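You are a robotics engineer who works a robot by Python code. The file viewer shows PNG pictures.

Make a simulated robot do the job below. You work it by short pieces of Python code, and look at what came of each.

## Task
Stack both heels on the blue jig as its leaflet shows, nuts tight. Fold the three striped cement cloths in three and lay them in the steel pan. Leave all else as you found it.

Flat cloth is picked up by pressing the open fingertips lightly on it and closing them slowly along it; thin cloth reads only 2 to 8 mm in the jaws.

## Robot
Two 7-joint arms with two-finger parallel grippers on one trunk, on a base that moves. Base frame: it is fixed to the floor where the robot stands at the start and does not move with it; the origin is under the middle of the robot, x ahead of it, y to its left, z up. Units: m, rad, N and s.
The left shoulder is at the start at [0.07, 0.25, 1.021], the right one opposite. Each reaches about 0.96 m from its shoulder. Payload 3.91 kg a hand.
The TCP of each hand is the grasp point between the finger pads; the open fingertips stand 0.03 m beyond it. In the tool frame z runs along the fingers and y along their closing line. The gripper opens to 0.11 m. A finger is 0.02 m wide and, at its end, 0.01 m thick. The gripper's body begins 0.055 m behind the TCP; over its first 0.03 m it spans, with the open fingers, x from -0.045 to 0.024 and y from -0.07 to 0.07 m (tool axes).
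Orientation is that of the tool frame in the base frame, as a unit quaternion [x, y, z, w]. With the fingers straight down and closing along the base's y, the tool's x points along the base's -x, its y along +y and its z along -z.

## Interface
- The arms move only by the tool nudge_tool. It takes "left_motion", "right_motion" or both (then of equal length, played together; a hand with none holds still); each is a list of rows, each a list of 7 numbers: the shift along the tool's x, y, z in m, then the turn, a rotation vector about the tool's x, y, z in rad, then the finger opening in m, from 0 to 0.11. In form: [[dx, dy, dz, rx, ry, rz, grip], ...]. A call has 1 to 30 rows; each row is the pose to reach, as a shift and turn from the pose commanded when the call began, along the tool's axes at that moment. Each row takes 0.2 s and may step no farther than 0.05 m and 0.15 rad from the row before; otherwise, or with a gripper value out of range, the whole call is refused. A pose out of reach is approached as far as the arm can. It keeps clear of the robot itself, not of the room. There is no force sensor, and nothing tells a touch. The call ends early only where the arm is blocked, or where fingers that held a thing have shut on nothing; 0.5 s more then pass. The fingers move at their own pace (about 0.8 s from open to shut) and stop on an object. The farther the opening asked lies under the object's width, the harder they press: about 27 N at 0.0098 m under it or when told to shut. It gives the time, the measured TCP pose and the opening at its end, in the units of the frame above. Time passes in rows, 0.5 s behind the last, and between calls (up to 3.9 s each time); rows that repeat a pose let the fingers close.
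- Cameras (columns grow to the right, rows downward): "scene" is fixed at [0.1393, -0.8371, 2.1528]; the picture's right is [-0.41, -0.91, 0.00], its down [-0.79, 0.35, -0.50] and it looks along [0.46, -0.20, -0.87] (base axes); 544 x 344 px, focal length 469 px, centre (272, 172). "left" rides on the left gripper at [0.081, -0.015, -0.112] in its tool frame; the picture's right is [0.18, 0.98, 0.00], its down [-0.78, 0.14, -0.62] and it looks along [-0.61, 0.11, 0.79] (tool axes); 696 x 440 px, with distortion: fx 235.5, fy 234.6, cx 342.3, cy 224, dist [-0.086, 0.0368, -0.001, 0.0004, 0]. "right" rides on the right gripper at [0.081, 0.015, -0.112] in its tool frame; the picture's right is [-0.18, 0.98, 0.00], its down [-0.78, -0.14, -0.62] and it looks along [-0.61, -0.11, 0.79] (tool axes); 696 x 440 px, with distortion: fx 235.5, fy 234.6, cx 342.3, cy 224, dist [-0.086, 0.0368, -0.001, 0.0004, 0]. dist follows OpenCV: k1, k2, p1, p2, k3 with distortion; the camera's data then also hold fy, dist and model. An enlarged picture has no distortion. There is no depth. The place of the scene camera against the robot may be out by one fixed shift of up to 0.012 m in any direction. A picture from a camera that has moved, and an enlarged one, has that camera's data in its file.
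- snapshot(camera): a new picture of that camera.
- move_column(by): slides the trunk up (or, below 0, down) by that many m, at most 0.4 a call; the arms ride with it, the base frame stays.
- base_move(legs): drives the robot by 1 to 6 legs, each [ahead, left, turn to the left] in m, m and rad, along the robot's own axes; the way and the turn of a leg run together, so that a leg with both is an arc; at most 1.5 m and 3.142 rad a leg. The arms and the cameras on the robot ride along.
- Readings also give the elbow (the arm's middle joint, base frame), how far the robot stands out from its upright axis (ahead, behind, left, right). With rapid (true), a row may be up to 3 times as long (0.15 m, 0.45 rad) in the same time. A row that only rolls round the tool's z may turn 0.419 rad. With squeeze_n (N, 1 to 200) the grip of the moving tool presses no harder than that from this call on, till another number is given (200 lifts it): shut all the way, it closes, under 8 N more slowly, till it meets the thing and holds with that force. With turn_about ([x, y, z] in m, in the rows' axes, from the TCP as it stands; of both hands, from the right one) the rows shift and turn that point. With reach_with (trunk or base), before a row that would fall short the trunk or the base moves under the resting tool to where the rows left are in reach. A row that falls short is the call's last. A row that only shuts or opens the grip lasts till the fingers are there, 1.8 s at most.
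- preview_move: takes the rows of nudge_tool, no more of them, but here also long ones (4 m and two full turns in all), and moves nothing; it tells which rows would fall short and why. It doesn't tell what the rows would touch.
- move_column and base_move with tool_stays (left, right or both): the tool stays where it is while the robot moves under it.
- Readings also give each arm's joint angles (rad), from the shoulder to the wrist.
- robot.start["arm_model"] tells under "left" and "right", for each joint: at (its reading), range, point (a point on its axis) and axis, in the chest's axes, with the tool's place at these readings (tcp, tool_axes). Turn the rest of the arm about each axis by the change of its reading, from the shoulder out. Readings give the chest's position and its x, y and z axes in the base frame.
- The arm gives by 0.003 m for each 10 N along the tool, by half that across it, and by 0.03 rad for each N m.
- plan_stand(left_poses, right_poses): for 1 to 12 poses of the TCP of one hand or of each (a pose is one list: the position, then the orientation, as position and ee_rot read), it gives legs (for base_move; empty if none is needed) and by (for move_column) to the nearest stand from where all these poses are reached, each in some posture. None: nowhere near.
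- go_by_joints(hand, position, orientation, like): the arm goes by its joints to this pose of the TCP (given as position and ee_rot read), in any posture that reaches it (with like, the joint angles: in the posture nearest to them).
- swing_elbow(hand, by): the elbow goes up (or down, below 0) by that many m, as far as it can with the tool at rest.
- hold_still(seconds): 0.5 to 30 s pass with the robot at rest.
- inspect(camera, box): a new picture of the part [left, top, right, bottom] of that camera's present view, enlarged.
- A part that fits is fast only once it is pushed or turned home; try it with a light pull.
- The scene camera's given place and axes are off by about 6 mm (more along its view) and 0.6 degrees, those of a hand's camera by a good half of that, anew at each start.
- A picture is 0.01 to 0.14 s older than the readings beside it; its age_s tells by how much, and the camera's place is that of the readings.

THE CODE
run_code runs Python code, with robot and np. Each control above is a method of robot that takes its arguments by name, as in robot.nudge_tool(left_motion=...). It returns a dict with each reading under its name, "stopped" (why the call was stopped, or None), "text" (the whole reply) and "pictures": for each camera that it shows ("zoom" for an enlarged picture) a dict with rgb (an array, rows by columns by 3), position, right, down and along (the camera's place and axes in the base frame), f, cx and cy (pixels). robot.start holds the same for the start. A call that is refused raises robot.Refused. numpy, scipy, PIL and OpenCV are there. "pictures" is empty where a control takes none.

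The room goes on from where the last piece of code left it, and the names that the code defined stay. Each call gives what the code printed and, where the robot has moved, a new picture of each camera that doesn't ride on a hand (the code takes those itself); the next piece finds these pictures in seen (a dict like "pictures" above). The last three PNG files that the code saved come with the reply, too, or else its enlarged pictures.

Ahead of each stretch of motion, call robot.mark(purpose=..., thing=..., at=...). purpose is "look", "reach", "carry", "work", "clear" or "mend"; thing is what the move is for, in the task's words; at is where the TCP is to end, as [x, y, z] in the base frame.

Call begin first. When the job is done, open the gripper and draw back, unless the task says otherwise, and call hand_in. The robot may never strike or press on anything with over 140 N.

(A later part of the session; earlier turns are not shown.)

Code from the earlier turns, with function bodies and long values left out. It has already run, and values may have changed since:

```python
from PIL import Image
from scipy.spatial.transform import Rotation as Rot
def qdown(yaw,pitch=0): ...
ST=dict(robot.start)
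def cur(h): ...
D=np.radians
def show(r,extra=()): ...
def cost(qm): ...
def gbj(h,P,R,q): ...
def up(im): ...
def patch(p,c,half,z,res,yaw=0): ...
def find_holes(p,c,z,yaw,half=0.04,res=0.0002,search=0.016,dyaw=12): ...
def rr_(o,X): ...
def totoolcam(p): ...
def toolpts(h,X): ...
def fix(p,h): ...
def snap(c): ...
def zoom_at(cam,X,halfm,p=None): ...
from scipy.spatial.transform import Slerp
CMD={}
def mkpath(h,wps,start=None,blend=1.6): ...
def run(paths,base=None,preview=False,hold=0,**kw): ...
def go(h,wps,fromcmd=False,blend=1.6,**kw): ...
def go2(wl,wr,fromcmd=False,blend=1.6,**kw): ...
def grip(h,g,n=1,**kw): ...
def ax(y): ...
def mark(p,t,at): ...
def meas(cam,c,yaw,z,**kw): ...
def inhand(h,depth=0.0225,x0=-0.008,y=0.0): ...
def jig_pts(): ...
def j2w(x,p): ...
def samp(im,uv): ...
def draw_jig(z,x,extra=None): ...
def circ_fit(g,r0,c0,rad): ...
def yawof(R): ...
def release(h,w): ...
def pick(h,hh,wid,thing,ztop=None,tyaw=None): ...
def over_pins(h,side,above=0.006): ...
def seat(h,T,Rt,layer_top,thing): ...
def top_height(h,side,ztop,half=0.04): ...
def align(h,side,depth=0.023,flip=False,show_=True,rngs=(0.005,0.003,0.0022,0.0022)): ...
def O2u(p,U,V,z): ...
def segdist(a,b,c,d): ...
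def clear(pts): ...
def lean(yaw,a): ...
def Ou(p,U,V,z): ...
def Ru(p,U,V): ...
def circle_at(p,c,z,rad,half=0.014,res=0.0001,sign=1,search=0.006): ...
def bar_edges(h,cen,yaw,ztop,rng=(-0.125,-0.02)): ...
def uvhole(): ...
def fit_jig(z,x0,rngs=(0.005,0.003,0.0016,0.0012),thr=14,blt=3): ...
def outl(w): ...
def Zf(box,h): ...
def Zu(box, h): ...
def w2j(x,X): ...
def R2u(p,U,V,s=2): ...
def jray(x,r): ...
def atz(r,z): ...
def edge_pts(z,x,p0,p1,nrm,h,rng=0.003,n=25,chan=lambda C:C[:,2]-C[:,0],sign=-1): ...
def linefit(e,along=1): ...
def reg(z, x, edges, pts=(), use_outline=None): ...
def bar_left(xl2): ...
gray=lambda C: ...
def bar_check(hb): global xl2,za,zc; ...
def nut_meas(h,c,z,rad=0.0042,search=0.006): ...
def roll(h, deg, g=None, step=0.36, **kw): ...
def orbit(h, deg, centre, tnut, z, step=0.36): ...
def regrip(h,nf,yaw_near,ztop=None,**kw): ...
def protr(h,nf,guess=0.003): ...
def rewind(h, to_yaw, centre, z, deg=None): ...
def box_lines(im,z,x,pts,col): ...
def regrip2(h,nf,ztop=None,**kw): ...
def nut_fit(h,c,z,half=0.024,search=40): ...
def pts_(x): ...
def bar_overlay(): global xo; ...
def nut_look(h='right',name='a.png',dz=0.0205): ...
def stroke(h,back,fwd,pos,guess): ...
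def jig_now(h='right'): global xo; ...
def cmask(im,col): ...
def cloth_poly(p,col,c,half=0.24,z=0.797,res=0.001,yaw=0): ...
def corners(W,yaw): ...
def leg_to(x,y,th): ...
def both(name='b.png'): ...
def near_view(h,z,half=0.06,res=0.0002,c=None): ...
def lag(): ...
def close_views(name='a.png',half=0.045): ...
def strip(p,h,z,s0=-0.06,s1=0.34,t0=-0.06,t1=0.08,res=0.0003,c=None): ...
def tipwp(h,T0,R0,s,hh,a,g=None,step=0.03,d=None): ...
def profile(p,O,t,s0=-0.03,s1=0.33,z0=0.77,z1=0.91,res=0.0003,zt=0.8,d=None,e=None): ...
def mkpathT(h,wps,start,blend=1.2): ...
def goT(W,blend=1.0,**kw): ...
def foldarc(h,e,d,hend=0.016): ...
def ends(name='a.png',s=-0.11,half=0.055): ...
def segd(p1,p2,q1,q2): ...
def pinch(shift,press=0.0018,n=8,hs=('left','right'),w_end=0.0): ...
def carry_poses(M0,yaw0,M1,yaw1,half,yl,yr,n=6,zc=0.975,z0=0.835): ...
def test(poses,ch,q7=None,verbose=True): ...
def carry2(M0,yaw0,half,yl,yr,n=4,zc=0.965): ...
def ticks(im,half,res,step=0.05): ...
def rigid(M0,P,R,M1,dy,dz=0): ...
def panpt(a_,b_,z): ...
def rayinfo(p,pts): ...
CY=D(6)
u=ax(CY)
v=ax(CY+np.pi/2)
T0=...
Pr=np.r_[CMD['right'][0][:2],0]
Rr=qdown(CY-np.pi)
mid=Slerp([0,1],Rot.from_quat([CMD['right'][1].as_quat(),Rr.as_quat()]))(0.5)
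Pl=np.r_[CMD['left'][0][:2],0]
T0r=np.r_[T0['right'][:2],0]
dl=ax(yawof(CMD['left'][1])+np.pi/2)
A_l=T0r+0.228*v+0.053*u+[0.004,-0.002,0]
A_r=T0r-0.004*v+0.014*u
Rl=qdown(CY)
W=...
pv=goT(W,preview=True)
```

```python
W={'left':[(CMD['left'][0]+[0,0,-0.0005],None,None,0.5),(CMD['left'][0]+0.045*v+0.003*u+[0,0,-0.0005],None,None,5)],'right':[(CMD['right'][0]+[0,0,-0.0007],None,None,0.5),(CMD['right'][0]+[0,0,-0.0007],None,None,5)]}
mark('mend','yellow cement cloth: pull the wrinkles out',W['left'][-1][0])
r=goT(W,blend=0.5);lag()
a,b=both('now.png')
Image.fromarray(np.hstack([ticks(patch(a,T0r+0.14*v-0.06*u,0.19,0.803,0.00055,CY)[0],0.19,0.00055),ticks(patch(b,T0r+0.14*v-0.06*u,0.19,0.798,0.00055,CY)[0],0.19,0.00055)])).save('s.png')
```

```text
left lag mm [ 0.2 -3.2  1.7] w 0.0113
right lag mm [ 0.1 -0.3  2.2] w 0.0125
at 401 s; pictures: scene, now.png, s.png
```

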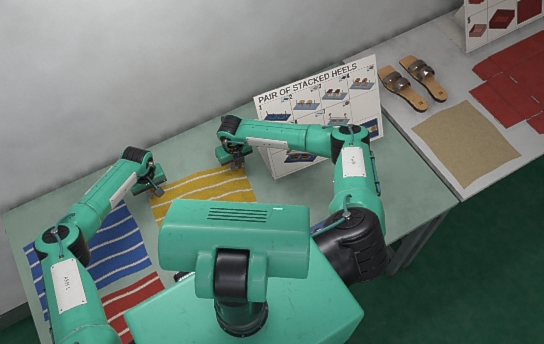

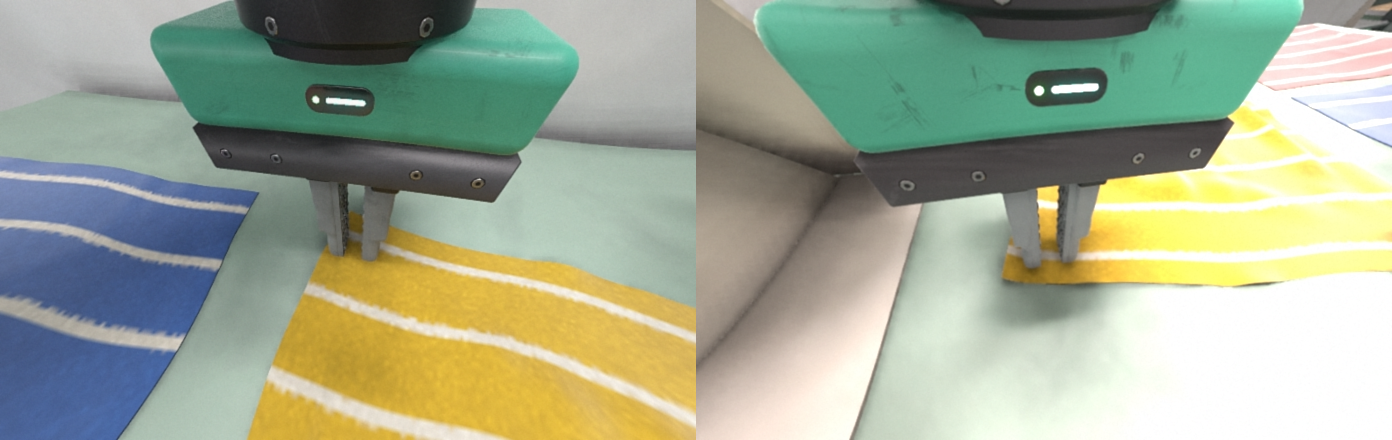

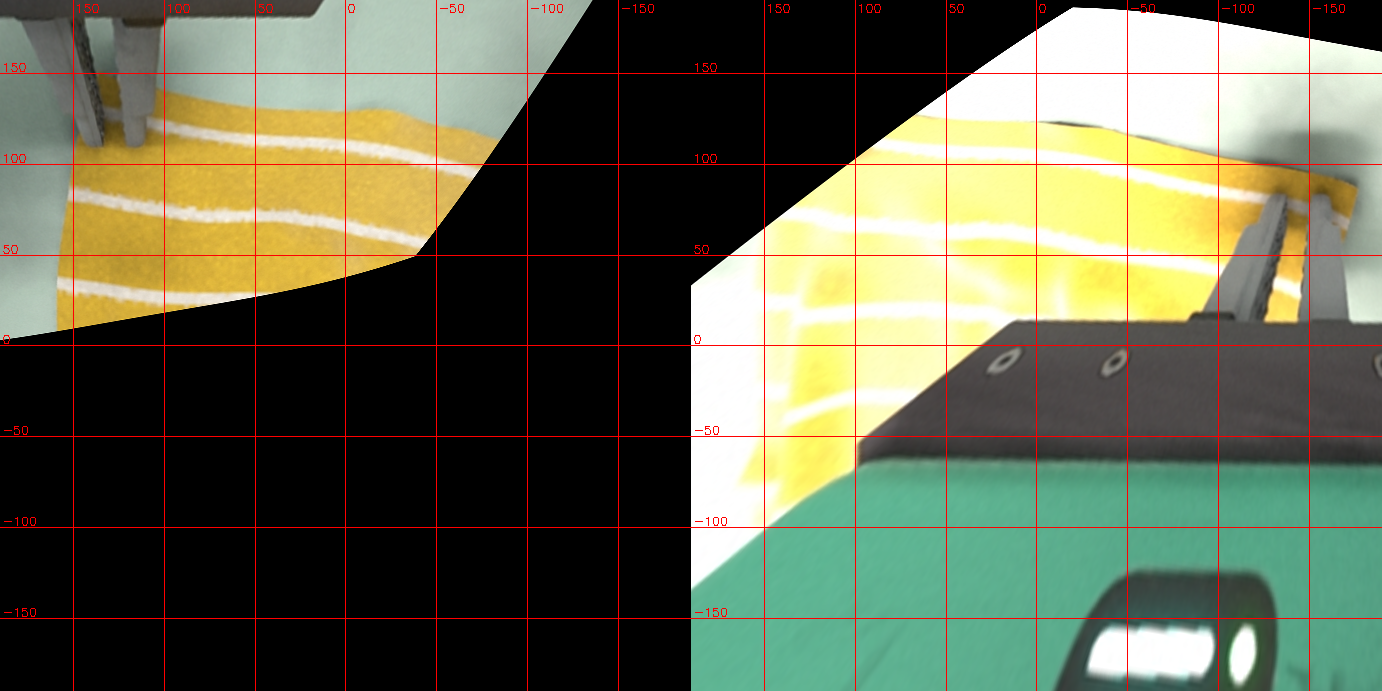

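```python
Pl=np.r_[CMD['left'][0][:2],0];Pr=np.r_[CMD['right'][0][:2],0]
W={'left':[(Pl-0.002*v+[0,0,0.845],None,None,1),(Pl-0.03*u-0.005*v+[0,0,0.88],None,None,1.2),(Pl-0.17*u-0.02*v+[0,0,0.92],None,None,3.6)],'right':[(Pr+[0,0,0.84],None,None,1),(Pr+[0,0,0.875],None,None,1.2),(Pr+0.012*v+[0,0,0.89],None,None,1.5)]}
mark('mend','yellow cement cloth: pull the wrinkles out',W['left'][-1][0])
r=goT(W,blend=0.8);lag()
a,b=both('now.png');Cc=T0r+0.14*v-0.06*u
Image.fromarray(np.hstack([ticks(patch(a,Cc,0.2,0.803,0.00058,CY)[0],0.2,0.00058),ticks(patch(b,Cc,0.2,0.798,0.00058,CY)[0],0.2,0.00058)])).save('s.png')
```

```text
left lag mm [ 0.  -0.5  0.5] w 0.0117
right lag mm [ 0.3 -0.1  0.8] w 0.0125
at 403 s; pictures: scene, now.png, s.png
```

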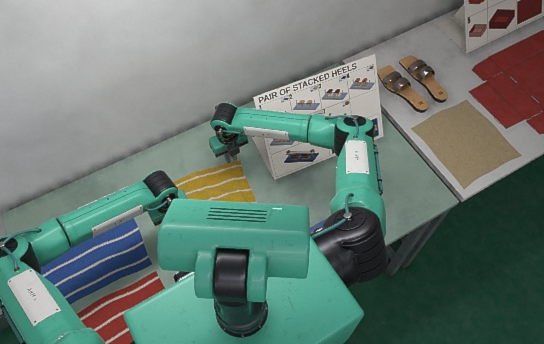

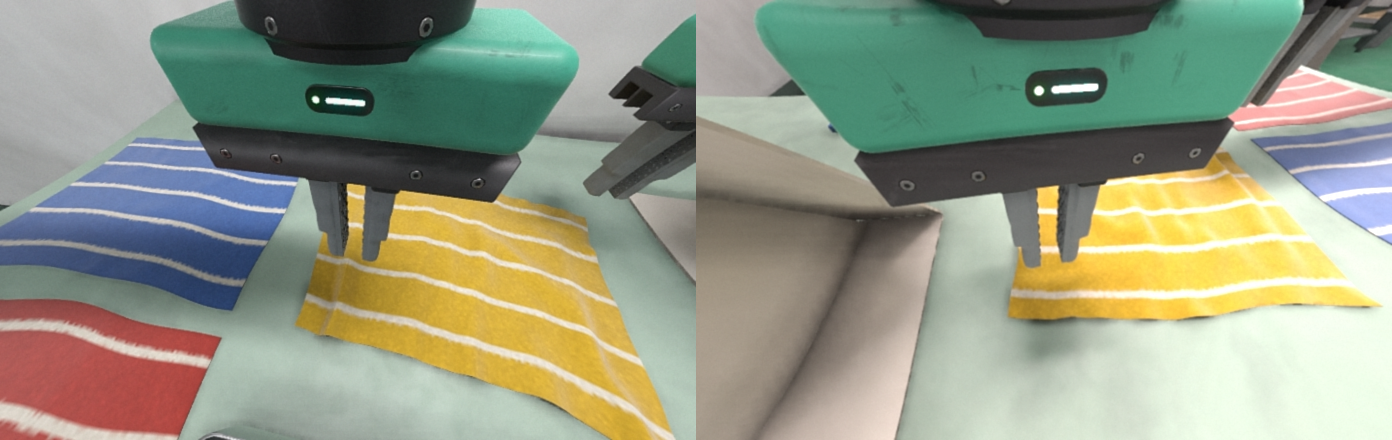

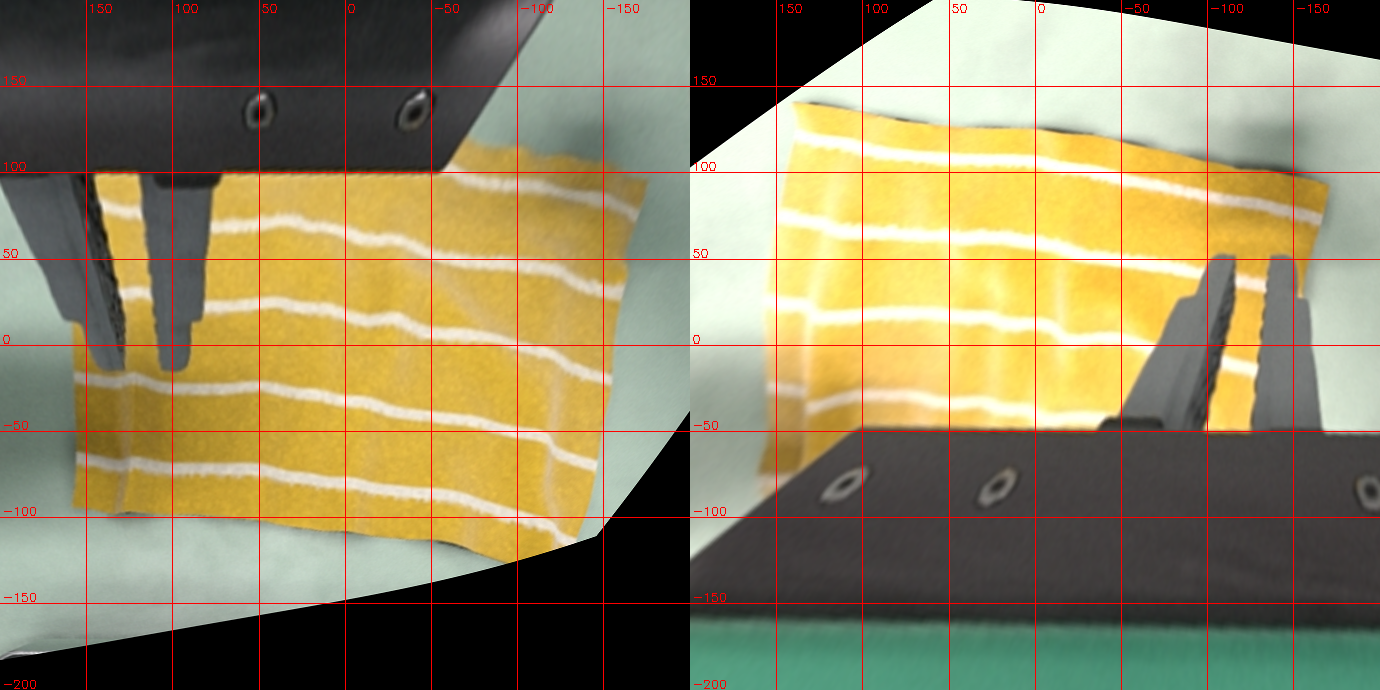

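```python
A_l=Cc+0.146*v-0.071*u;A_r=Cc-0.125*v-0.116*u;de=(A_l-A_r)/np.linalg.norm(A_l-A_r)
R0={'left':qdown(D(3)),'right':qdown(D(-176))}
W={'left':[((CMD['left'][0]+A_l+[0,0,0.87])/2,R0['left'],0.0,3.5),(A_l+[0,0,0.86],None,None,2),(A_l+[0,0,0.842],None,None,1.2),(A_l+[0,0,0.831],None,None,2)],
   'right':[(A_r+0.06*u+[0,0,0.88],R0['right'],0.0,3.5),(A_r+[0,0,0.858],None,None,2),(A_r+[0,0,0.840],None,None,1.2),(A_r+[0,0,0.828],None,None,2)]}
pv=goT(W,preview=True);print(pv)
if 'every row' in pv:
    mark('mend','yellow cement cloth: pull the wrinkles out',W['left'][-1][0])
    r=goT(W,blend=0.8);lag();show(r)
    a,b=both('now.png');close_views('a.png',0.05)
```

```text
every row is in reach
left lag mm [ 0.1 -0.6  2.1] w 0.0
right lag mm [0.  0.3 1.2] w 0.0
t 405.1 stopped None
left [ 0.748  -0.7763  0.8331] ypr [ 3.   0.1 -0.2] w 0.0 q [ 1.17  0.35 -1.88  1.62 -2.    1.17 -1.8 ] elb [ 0.63 -0.46  1.18]
right [ 0.7315 -1.0496  0.8292] ypr [-176.1   -0.1    0.2] w 0.0 q [ 0.76  0.86 -1.44  1.9  -2.24  1.3   1.17] elb [ 0.6  -1.38  1.13]
base [0.2643, -0.8804, 0.137] chest [0.2705, -0.877, 1.3313]
at 405 s; pictures: scene, now.png, a.png
```

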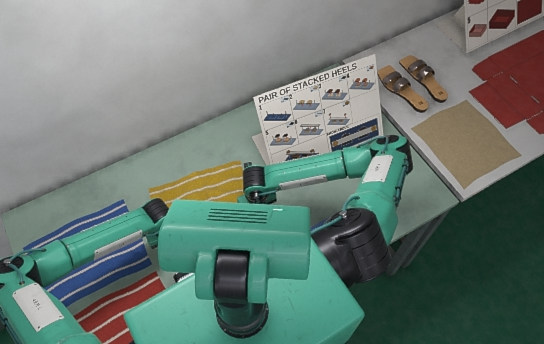

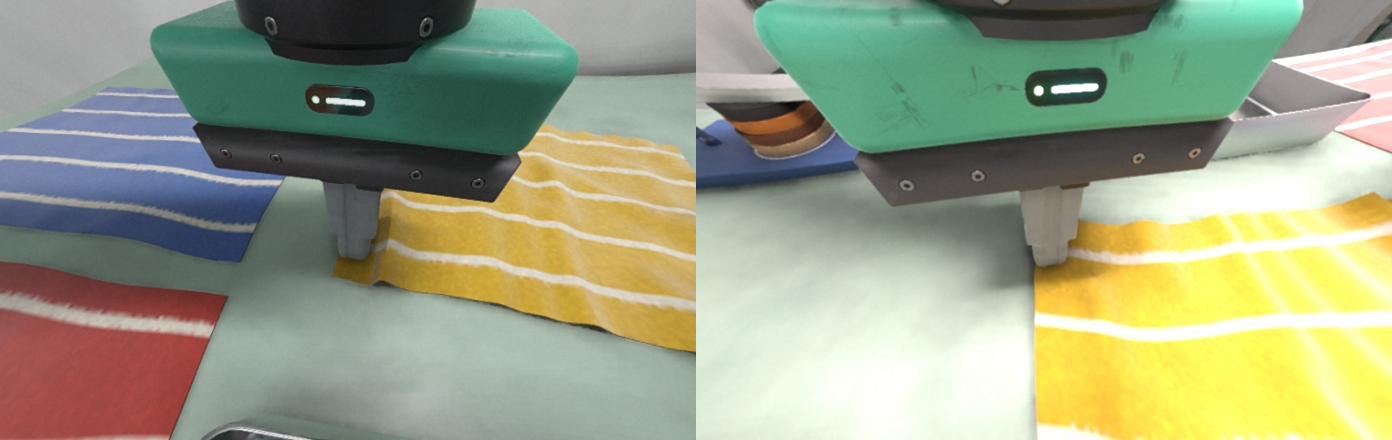

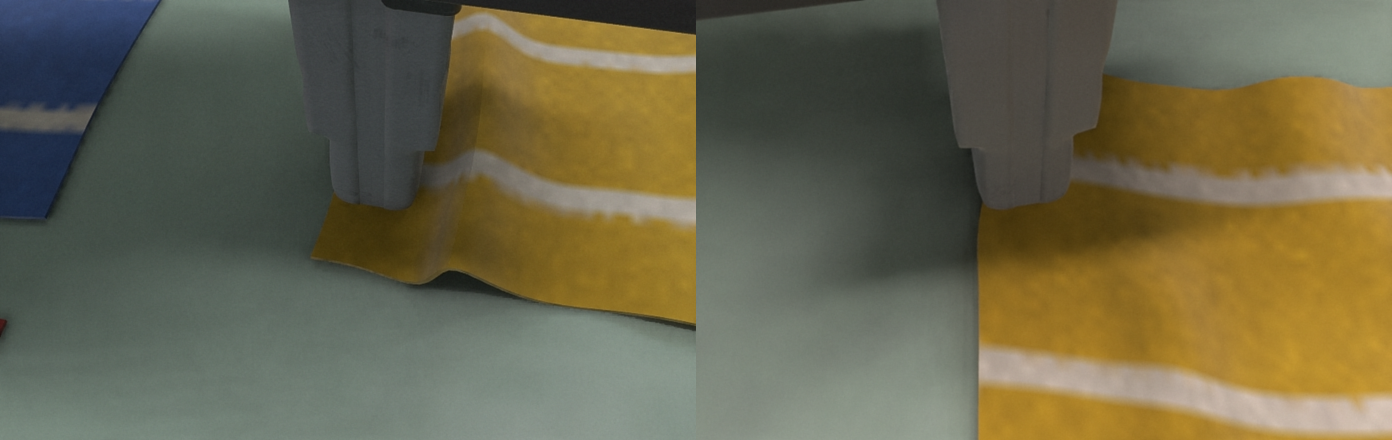

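```python
Pl=CMD['left'][0].copy();Pr=CMD['right'][0].copy()
W={'left':[(Pl,None,None,0.5),(Pl+0.024*de,None,None,4),(Pl+0.024*de,None,None,0.7)],'right':[(Pr+[0,0,-0.001],None,None,0.5),(Pr-0.008*de+[0,0,-0.001],None,None,4),(Pr-0.008*de+[0,0,-0.001],None,None,0.7)]}
mark('mend','yellow cement cloth: pull the wrinkles out',W['left'][-1][0])
r=goT(W,blend=0.5);lag();both('n1.png')
CY=D(-1);u=ax(CY);v=ax(CY+np.pi/2);u6=ax(D(6));v6=ax(D(96))
R0={'left':qdown(CY),'right':qdown(CY-np.pi)}
BLc=Cc+0.141*v6+0.140*u6;H_r=BLc-0.024*u-0.027*v;Pl=np.r_[CMD['left'][0][:2],0];Pr=np.r_[CMD['right'][0][:2],0]
W={'left':[(Pl+[0,0,0.845],None,None,1),(Pl-0.018*v+[0,0,0.86],R0['left'],0.043,3)],'right':[(Pr+[0,0,0.845],None,None,1),(Pr+0.05*u+[0,0,0.885],None,None,1.8),(Pr+0.17*u+0.06*v+[0,0,0.895],R0['right'],0.03,3.3),(H_r-0.04*v+[0,0,0.88],None,0.043,4.5),(H_r+[0,0,0.853],None,None,1.6)]}
pv=goT(W,preview=True);print(pv)
if 'every row' in pv:
    mark('reach','yellow cement cloth: left edge',W['right'][-1][0])
    r=goT(W,blend=0.8);lag();show(r)
    a,b=both('now.png')
    T0={'left':np.r_[cur('left')[0][:2],0.803],'right':np.r_[cur('right')[0][:2],0.798]}
    Image.fromarray(np.vstack([strip(b,'right',0.798,-0.32,0.06,c=T0['right']),strip(a,'left',0.803,-0.32,0.06,c=T0['left'])])).save('s.png')
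```

```text
left lag mm [ 0.1 -2.7  2.2] w 0.0
right lag mm [0.2 0.5 2.1] w 0.0
every row is in reach
left lag mm [ 0.2  0.3 -0.4] w 0.0433
right lag mm [ 0.7 -0.8  0.1] w 0.0437
t 410.5 stopped None
left [ 0.7492 -0.7694  0.8596] ypr [-1.   0.3 -0.3] w 0.0433 q [ 1.22  0.37 -1.87  1.68 -1.97  1.19 -1.86] elb [ 0.64 -0.44  1.19]
right [ 0.9345 -0.786   0.8531] ypr [179.    0.1   0.3] w 0.0437 q [ 1.04  0.07 -1.38  0.91 -2.09  1.36  1.  ] elb [ 0.72 -1.07  1.13]
base [0.2643, -0.8804, 0.137] chest [0.2725, -0.8753, 1.3317]
at 410 s; pictures: scene, n1.png, now.png, s.png
```

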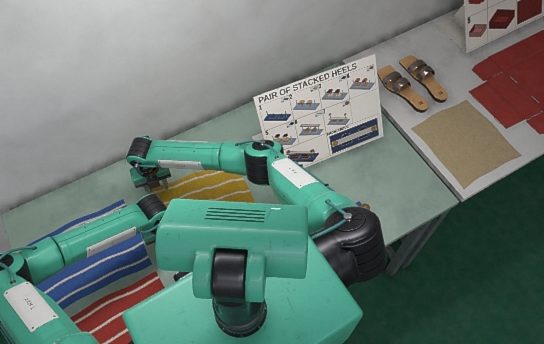

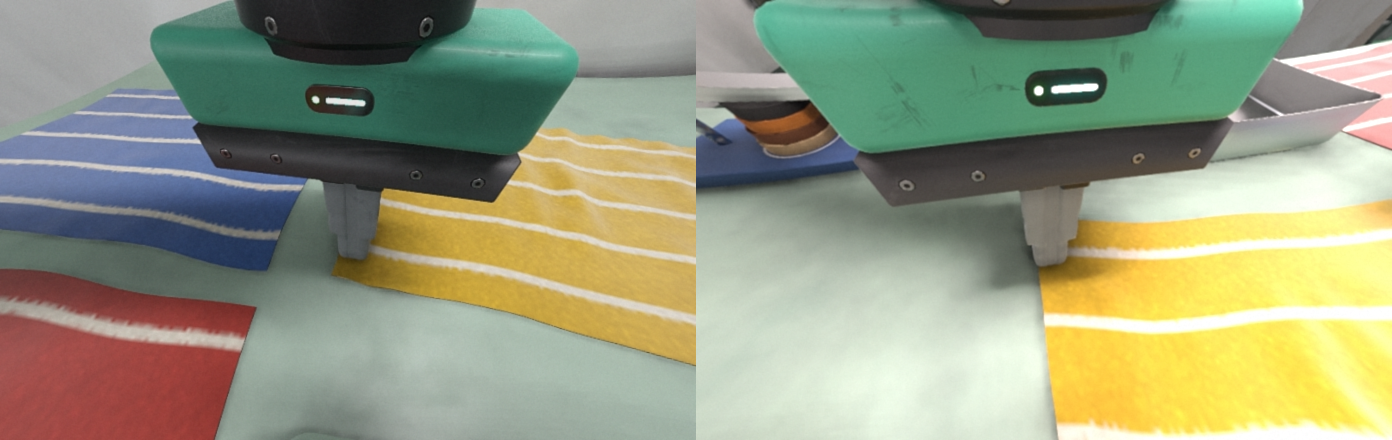

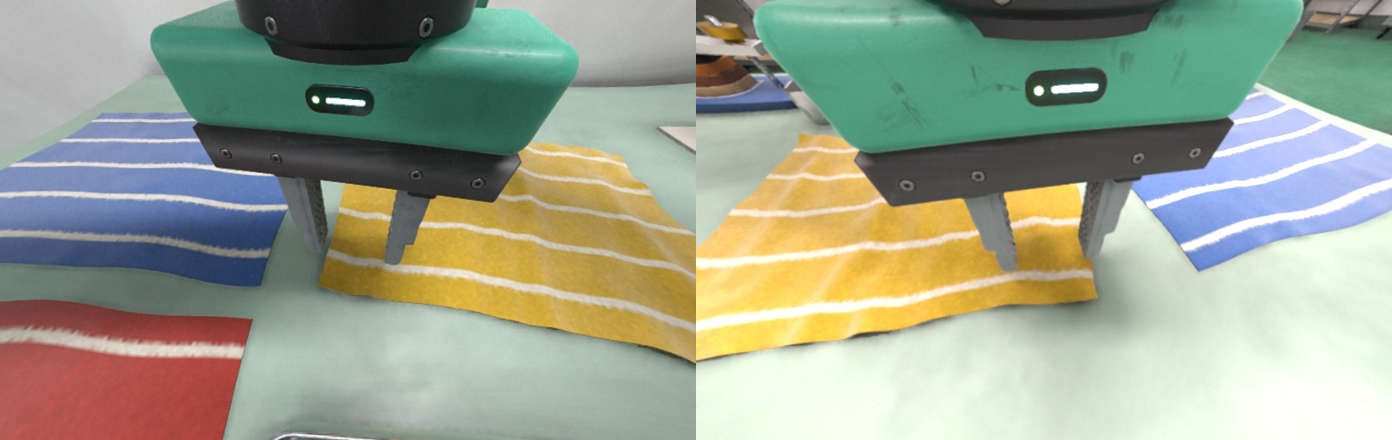

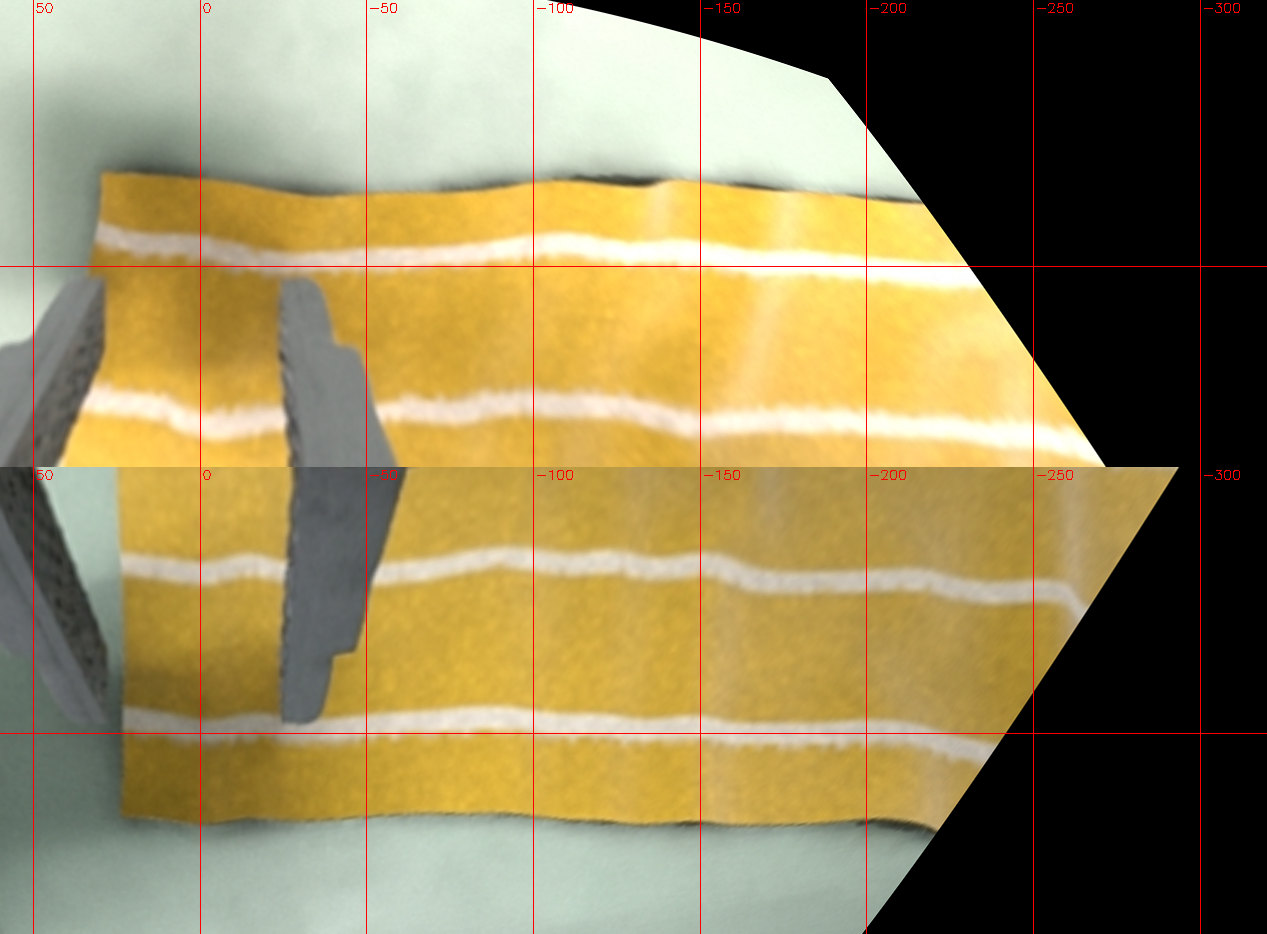

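```python
def touch(PP,R0,zc,w=0.043,n1=1.2,over=0.0025):
    W={h:[(np.r_[PP[h][:2],zc[h]+0.007],R0[h],w,n1),(np.r_[PP[h][:2],zc[h]-over],None,None,1.8)] for h in PP}
    r=goT(W,blend=0.6);lag();return {h:cur(h)[0][2]-CMD[h][0][2] for h in PP}
PP={'left':T0['left']-0.004*v-0.002*u,'right':T0['right']+0.005*v+0.001*u}
mark('reach','yellow cement cloth: left edge',PP['left']+[0,0,0.03])
L=touch(PP,R0,{'left':0.8331,'right':0.8278});close_views('a.png',0.06)
if min(L.values())>0.001:
    mark('work','yellow cement cloth: pinch left edge',cur('left')[0]-0.019*v)
    r=pinch(-0.019*v,n=7)
    T0={h:cur(h)[0]+[0,0,-0.03] for h in('left','right')};print(T0)
    a,b=both('now.png')
    Image.fromarray(np.vstack([strip(b,'right',0.798,-0.32,0.06,c=T0['right']),strip(a,'left',0.803,-0.32,0.06,c=T0['left'])])).save('s.png')
```

```text
left lag mm [-0.   0.5  2.6] w 0.0437
right lag mm [ 0.6 -0.9  3.4] w 0.0437
left lag mm [0.1 0.3 1.7] w 0.0023
right lag mm [0.7 0.1 1.8] w 0.0023
{'left': array([ 0.7469, -0.7921,  0.8031]), 'right': array([ 0.936 , -0.7999,  0.7987])}
at 413 s; pictures: scene, a.png, now.png, s.png
```

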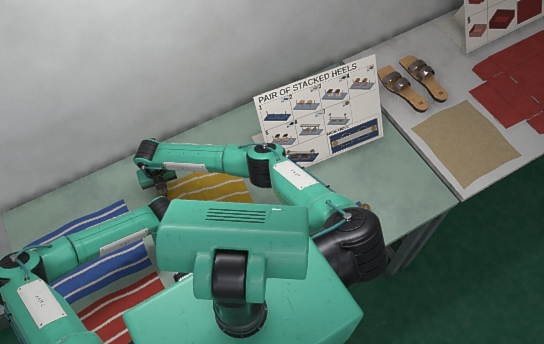

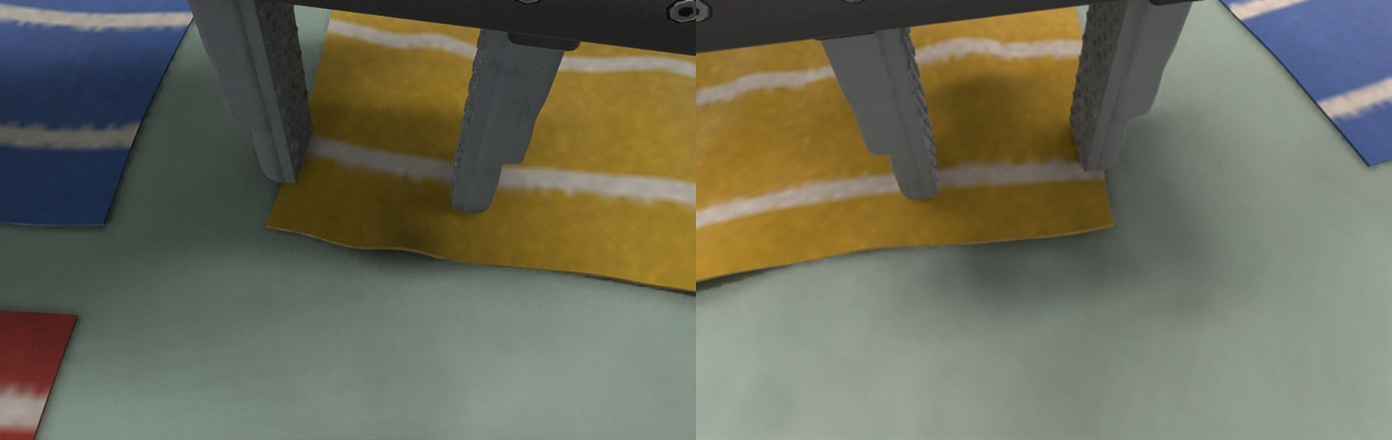

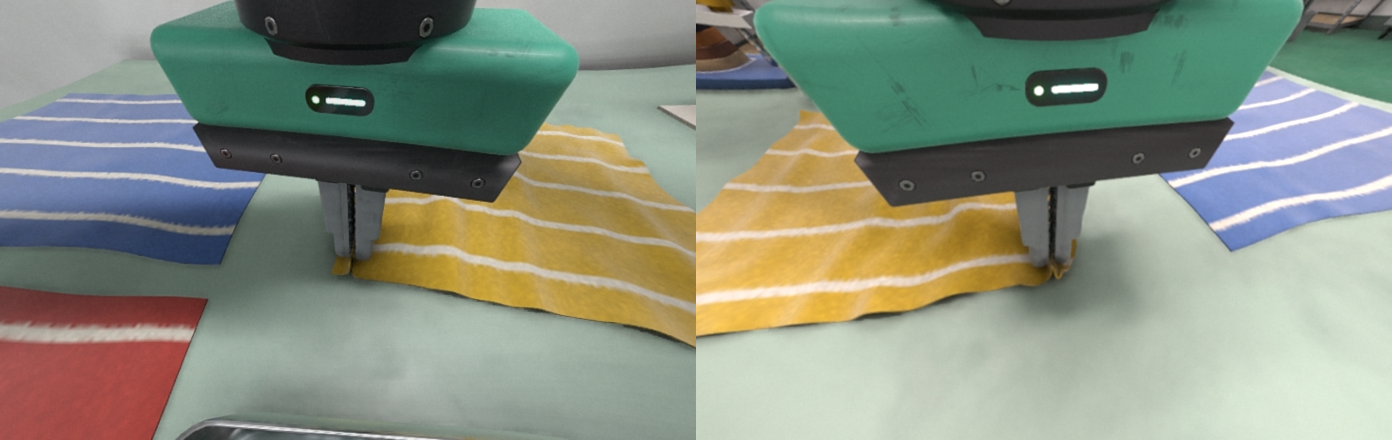

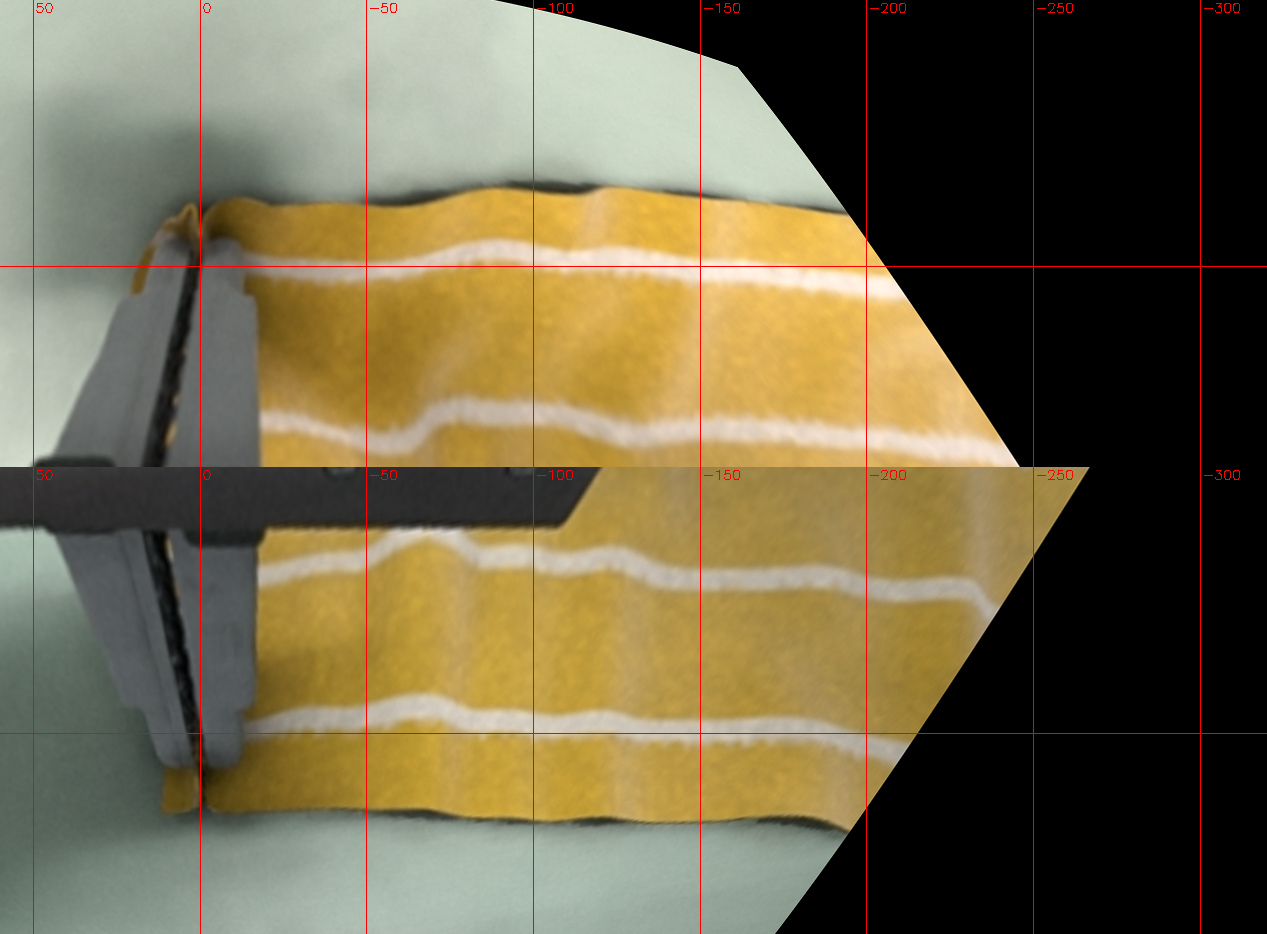

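```python
def fold(E,d,hend,thing):
    W={h:foldarc(h,E[h],d,hend) for h in E}
    pv=goT(W,preview=True)
    if 'every row' not in pv: print(pv);return False
    mark('work',thing,W['left'][-1][0])
    r=goT(W);lag()
    W={h:[tipwp(h,T0[h],R0[h],E[h]-0.004,hend+0.005,16,0.03,2,d=d),tipwp(h,T0[h],R0[h],E[h],0.025,0,0.08,2.5,d=d)] for h in E}
    mark('clear',thing,W['left'][-1][0])
    r=goT(W,blend=0.5);lag()
    a,b=both('now.png');sd=d@v
    lo,hi=sorted((sd*0.30,-sd*0.0))
    Image.fromarray(np.vstack([strip(b,'right',T0['right'][2]+0.002,lo,hi,c=T0['right']),strip(a,'left',T0['left'][2]+0.002,lo,hi,c=T0['left'])])).save('s.png')
    ends('a.png',sd*E['left'],0.055);return True
E={'left':0.113,'right':0.113}
fold(E,-v,0.014,'yellow cement cloth: fold left third over')
```

```text
left lag mm [-0.4 -1.2  0.8] w 0.0023
right lag mm [ 0.4 -0.4  0.5] w 0.0023
left lag mm [-0.8  0.8 -0.6] w 0.0796
right lag mm [ 0.4 -0.   0.8] w 0.0803
at 419 s; pictures: scene, now.png, s.png, a.png
```

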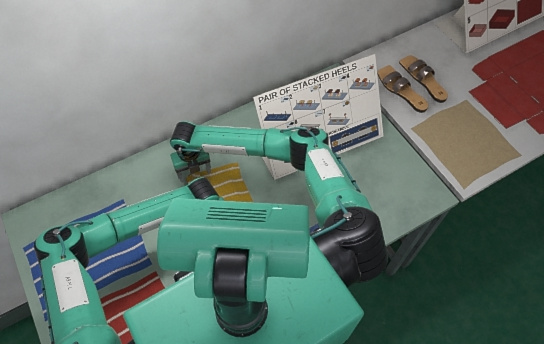

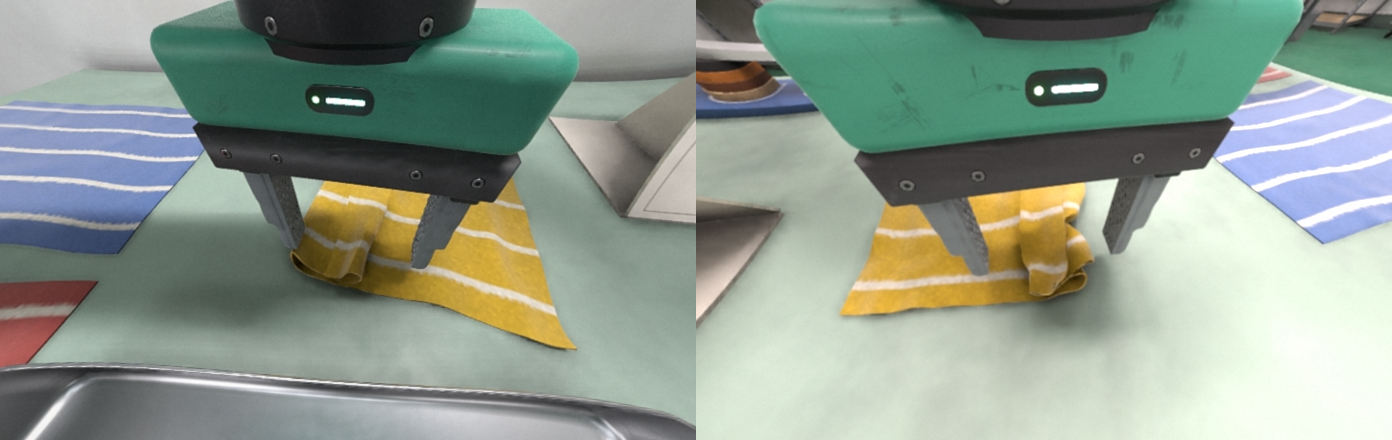

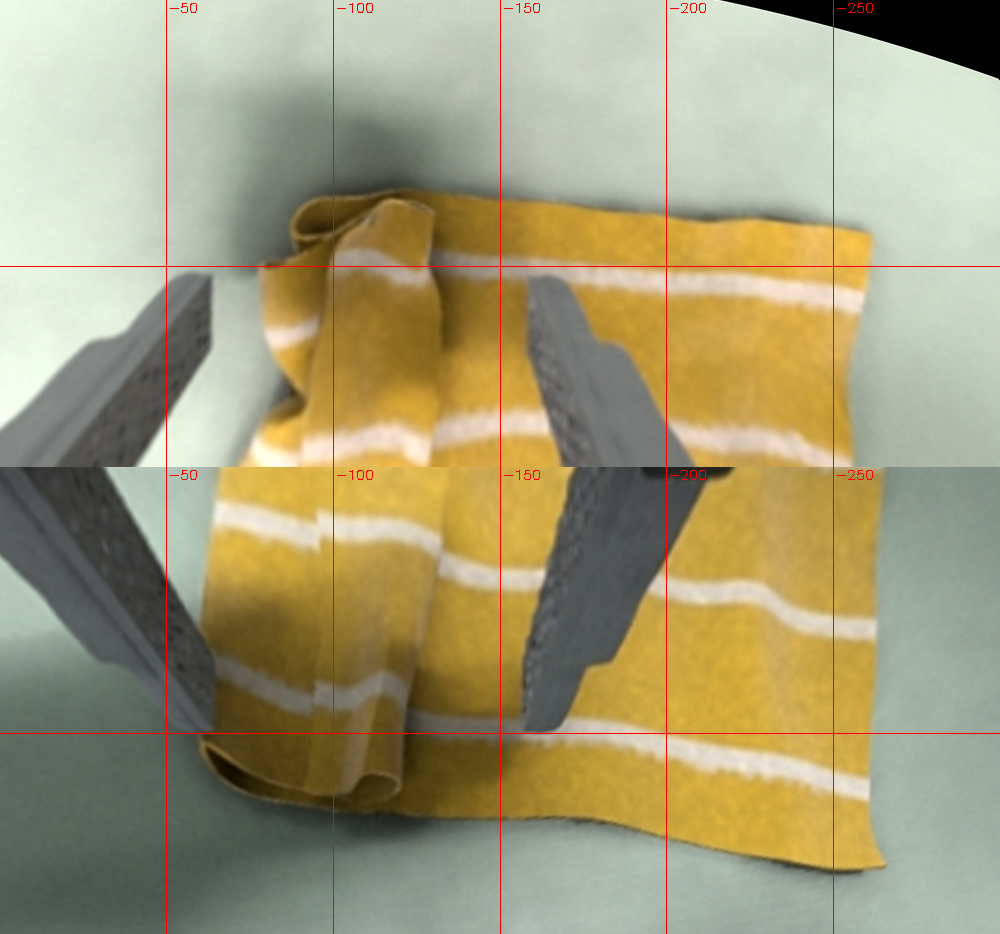

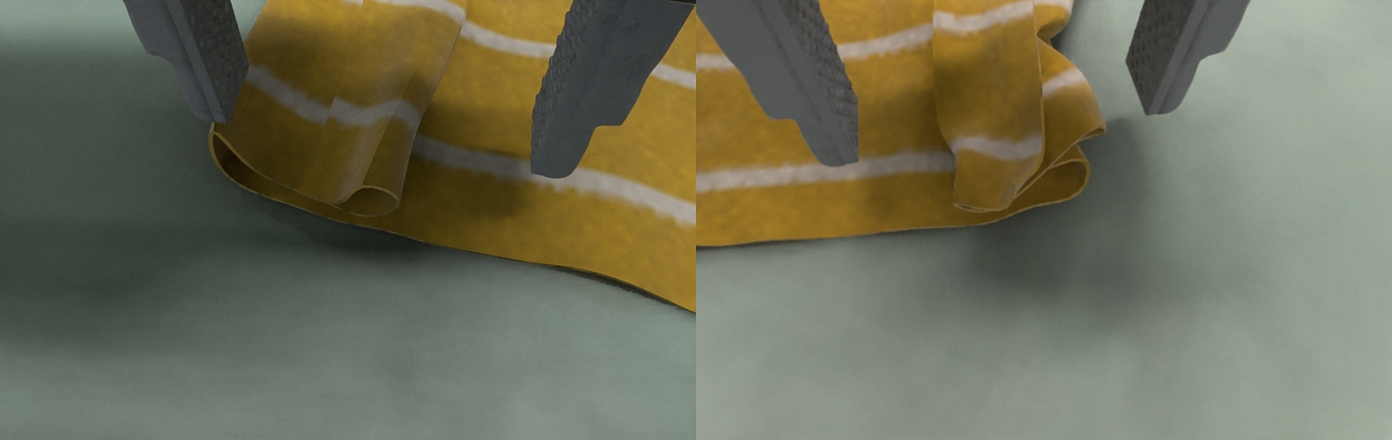

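```python
PP={'left':T0['left']-0.109*v+0.004*u,'right':T0['right']-0.113*v-0.014*u}
ZC={'left':0.8351,'right':0.8317}
W={h:[(np.r_[PP[h][:2],ZC[h]+0.024],None,0.019,3),(np.r_[PP[h][:2],ZC[h]+0.006],None,None,1.3),(np.r_[PP[h][:2],ZC[h]-0.0025],None,None,1.8)] for h in PP}
mark('mend','yellow cement cloth: lay the first fold again',W['left'][-1][0])
r=goT(W,blend=0.5);lag();print(cur('left')[0],cur('right')[0])
a,b=both('now.png');close_views('a.png',0.045)
```

```text
left lag mm [-0.3  0.4  2.4] w 0.0109
right lag mm [ 0.1 -0.1  1.7] w 0.0191
[ 0.7487 -0.9008  0.835 ] [ 0.9201 -0.9127  0.8309]
at 421 s; pictures: scene, now.png, a.png
```

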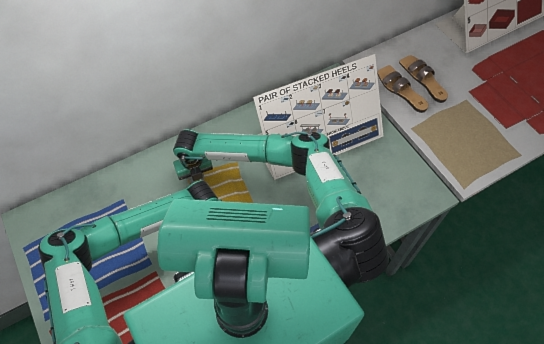

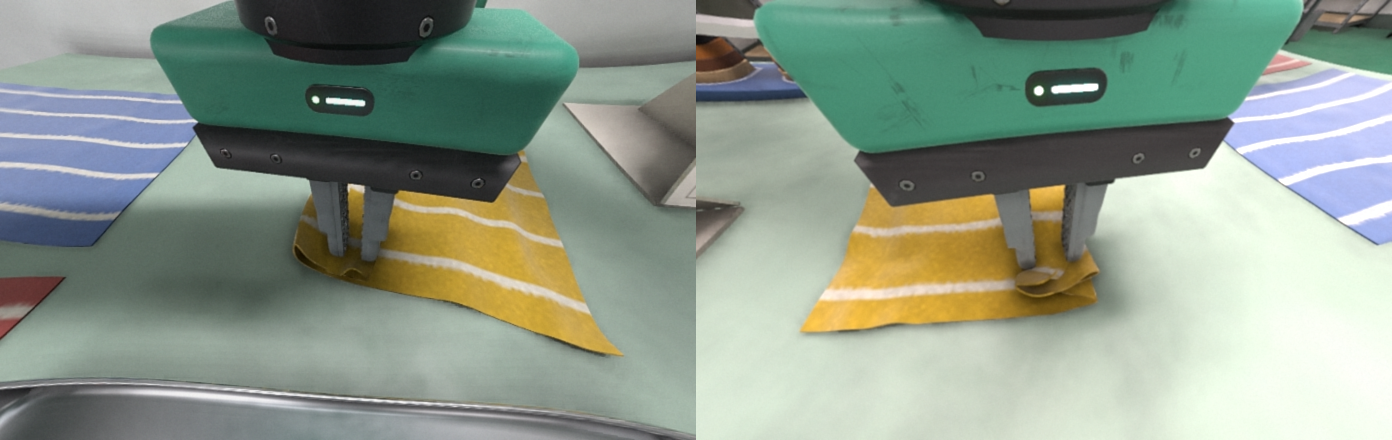

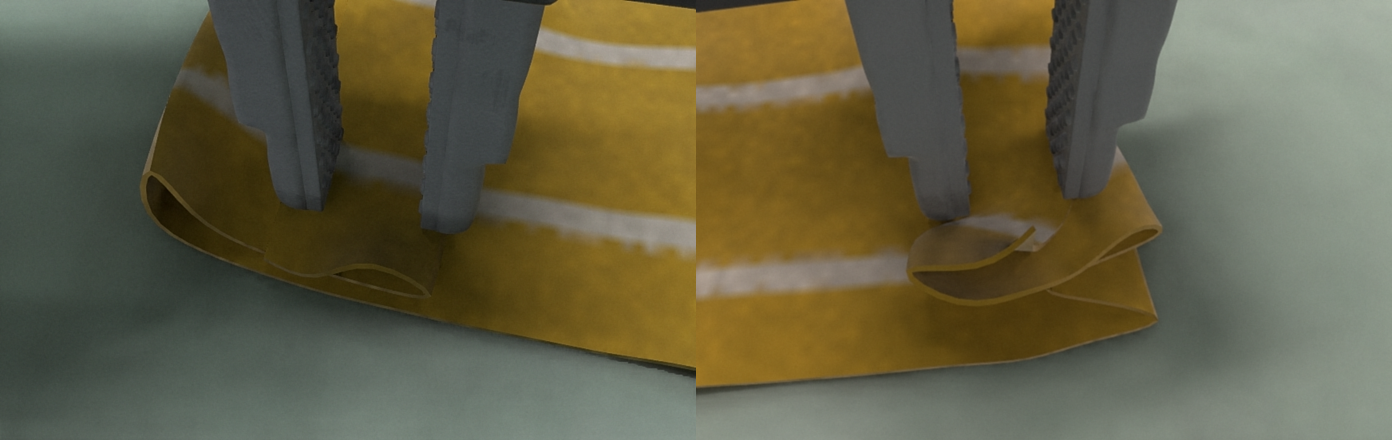

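```python
ims=[]
for h in('left','right'):
    P=cur(h)[0];zz=zoom_at(h,P+[0,0,-0.03],0.035);ims.append(ticks(patch(zz,P,0.04,P[2]-0.0305,0.00012,CY)[0],0.04,0.00012,0.01))
im=np.hstack(ims);im=np.clip((im/255.)**0.7*300,0,255).astype(np.uint8);Image.fromarray(im).save('s.png')
```

```text
at 421 s; pictures: s.png
```

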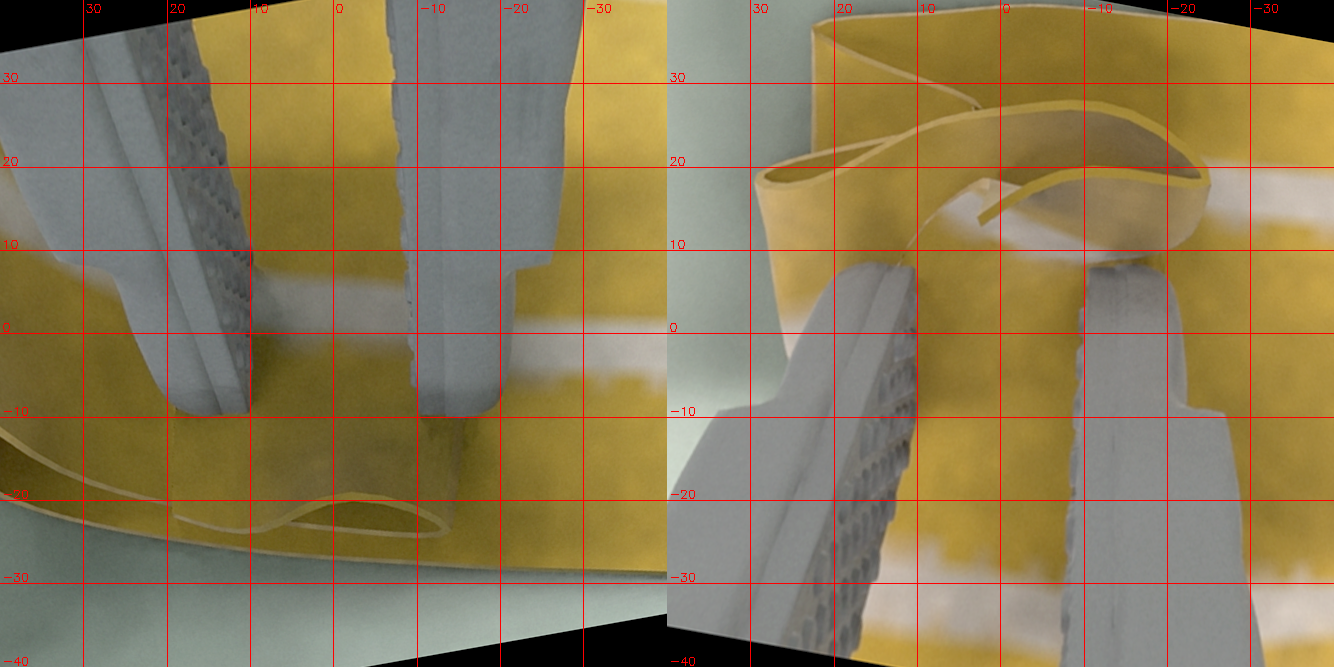

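```python
mark('mend','yellow cement cloth: lay the first fold again',cur('left')[0]+0.05*v+[0,0,0.09])
r=pinch(0*v,n=4,press=0.0016);close_views('n1.png',0.04)
if min(ST['left_width'],ST['right_width'])>0.0015:
    W={h:[tipwp(h,T0[h]+(0.004 if h=='left' else -0.014)*u,R0[h],*a_,d=-v) for a_ in((0.100,0.03,0,None,1.5),(0.07,0.075,0,None,2),(0.052,0.098,0,None,1.7))] for h in T0}
    r=goT(W,blend=0.7);lag()
    a,b=both('now.png')
    Image.fromarray(np.vstack([strip(b,'right',0.799,-0.3,0.0,c=T0['right']),strip(a,'left',0.803,-0.3,0.0,c=T0['left'])])).save('s.png')
```

```text
left lag mm [-0.7  0.2  1.6] w 0.0
right lag mm [-0.   0.3  1.7] w 0.0
at 428 s; pictures: scene, n1.png
```

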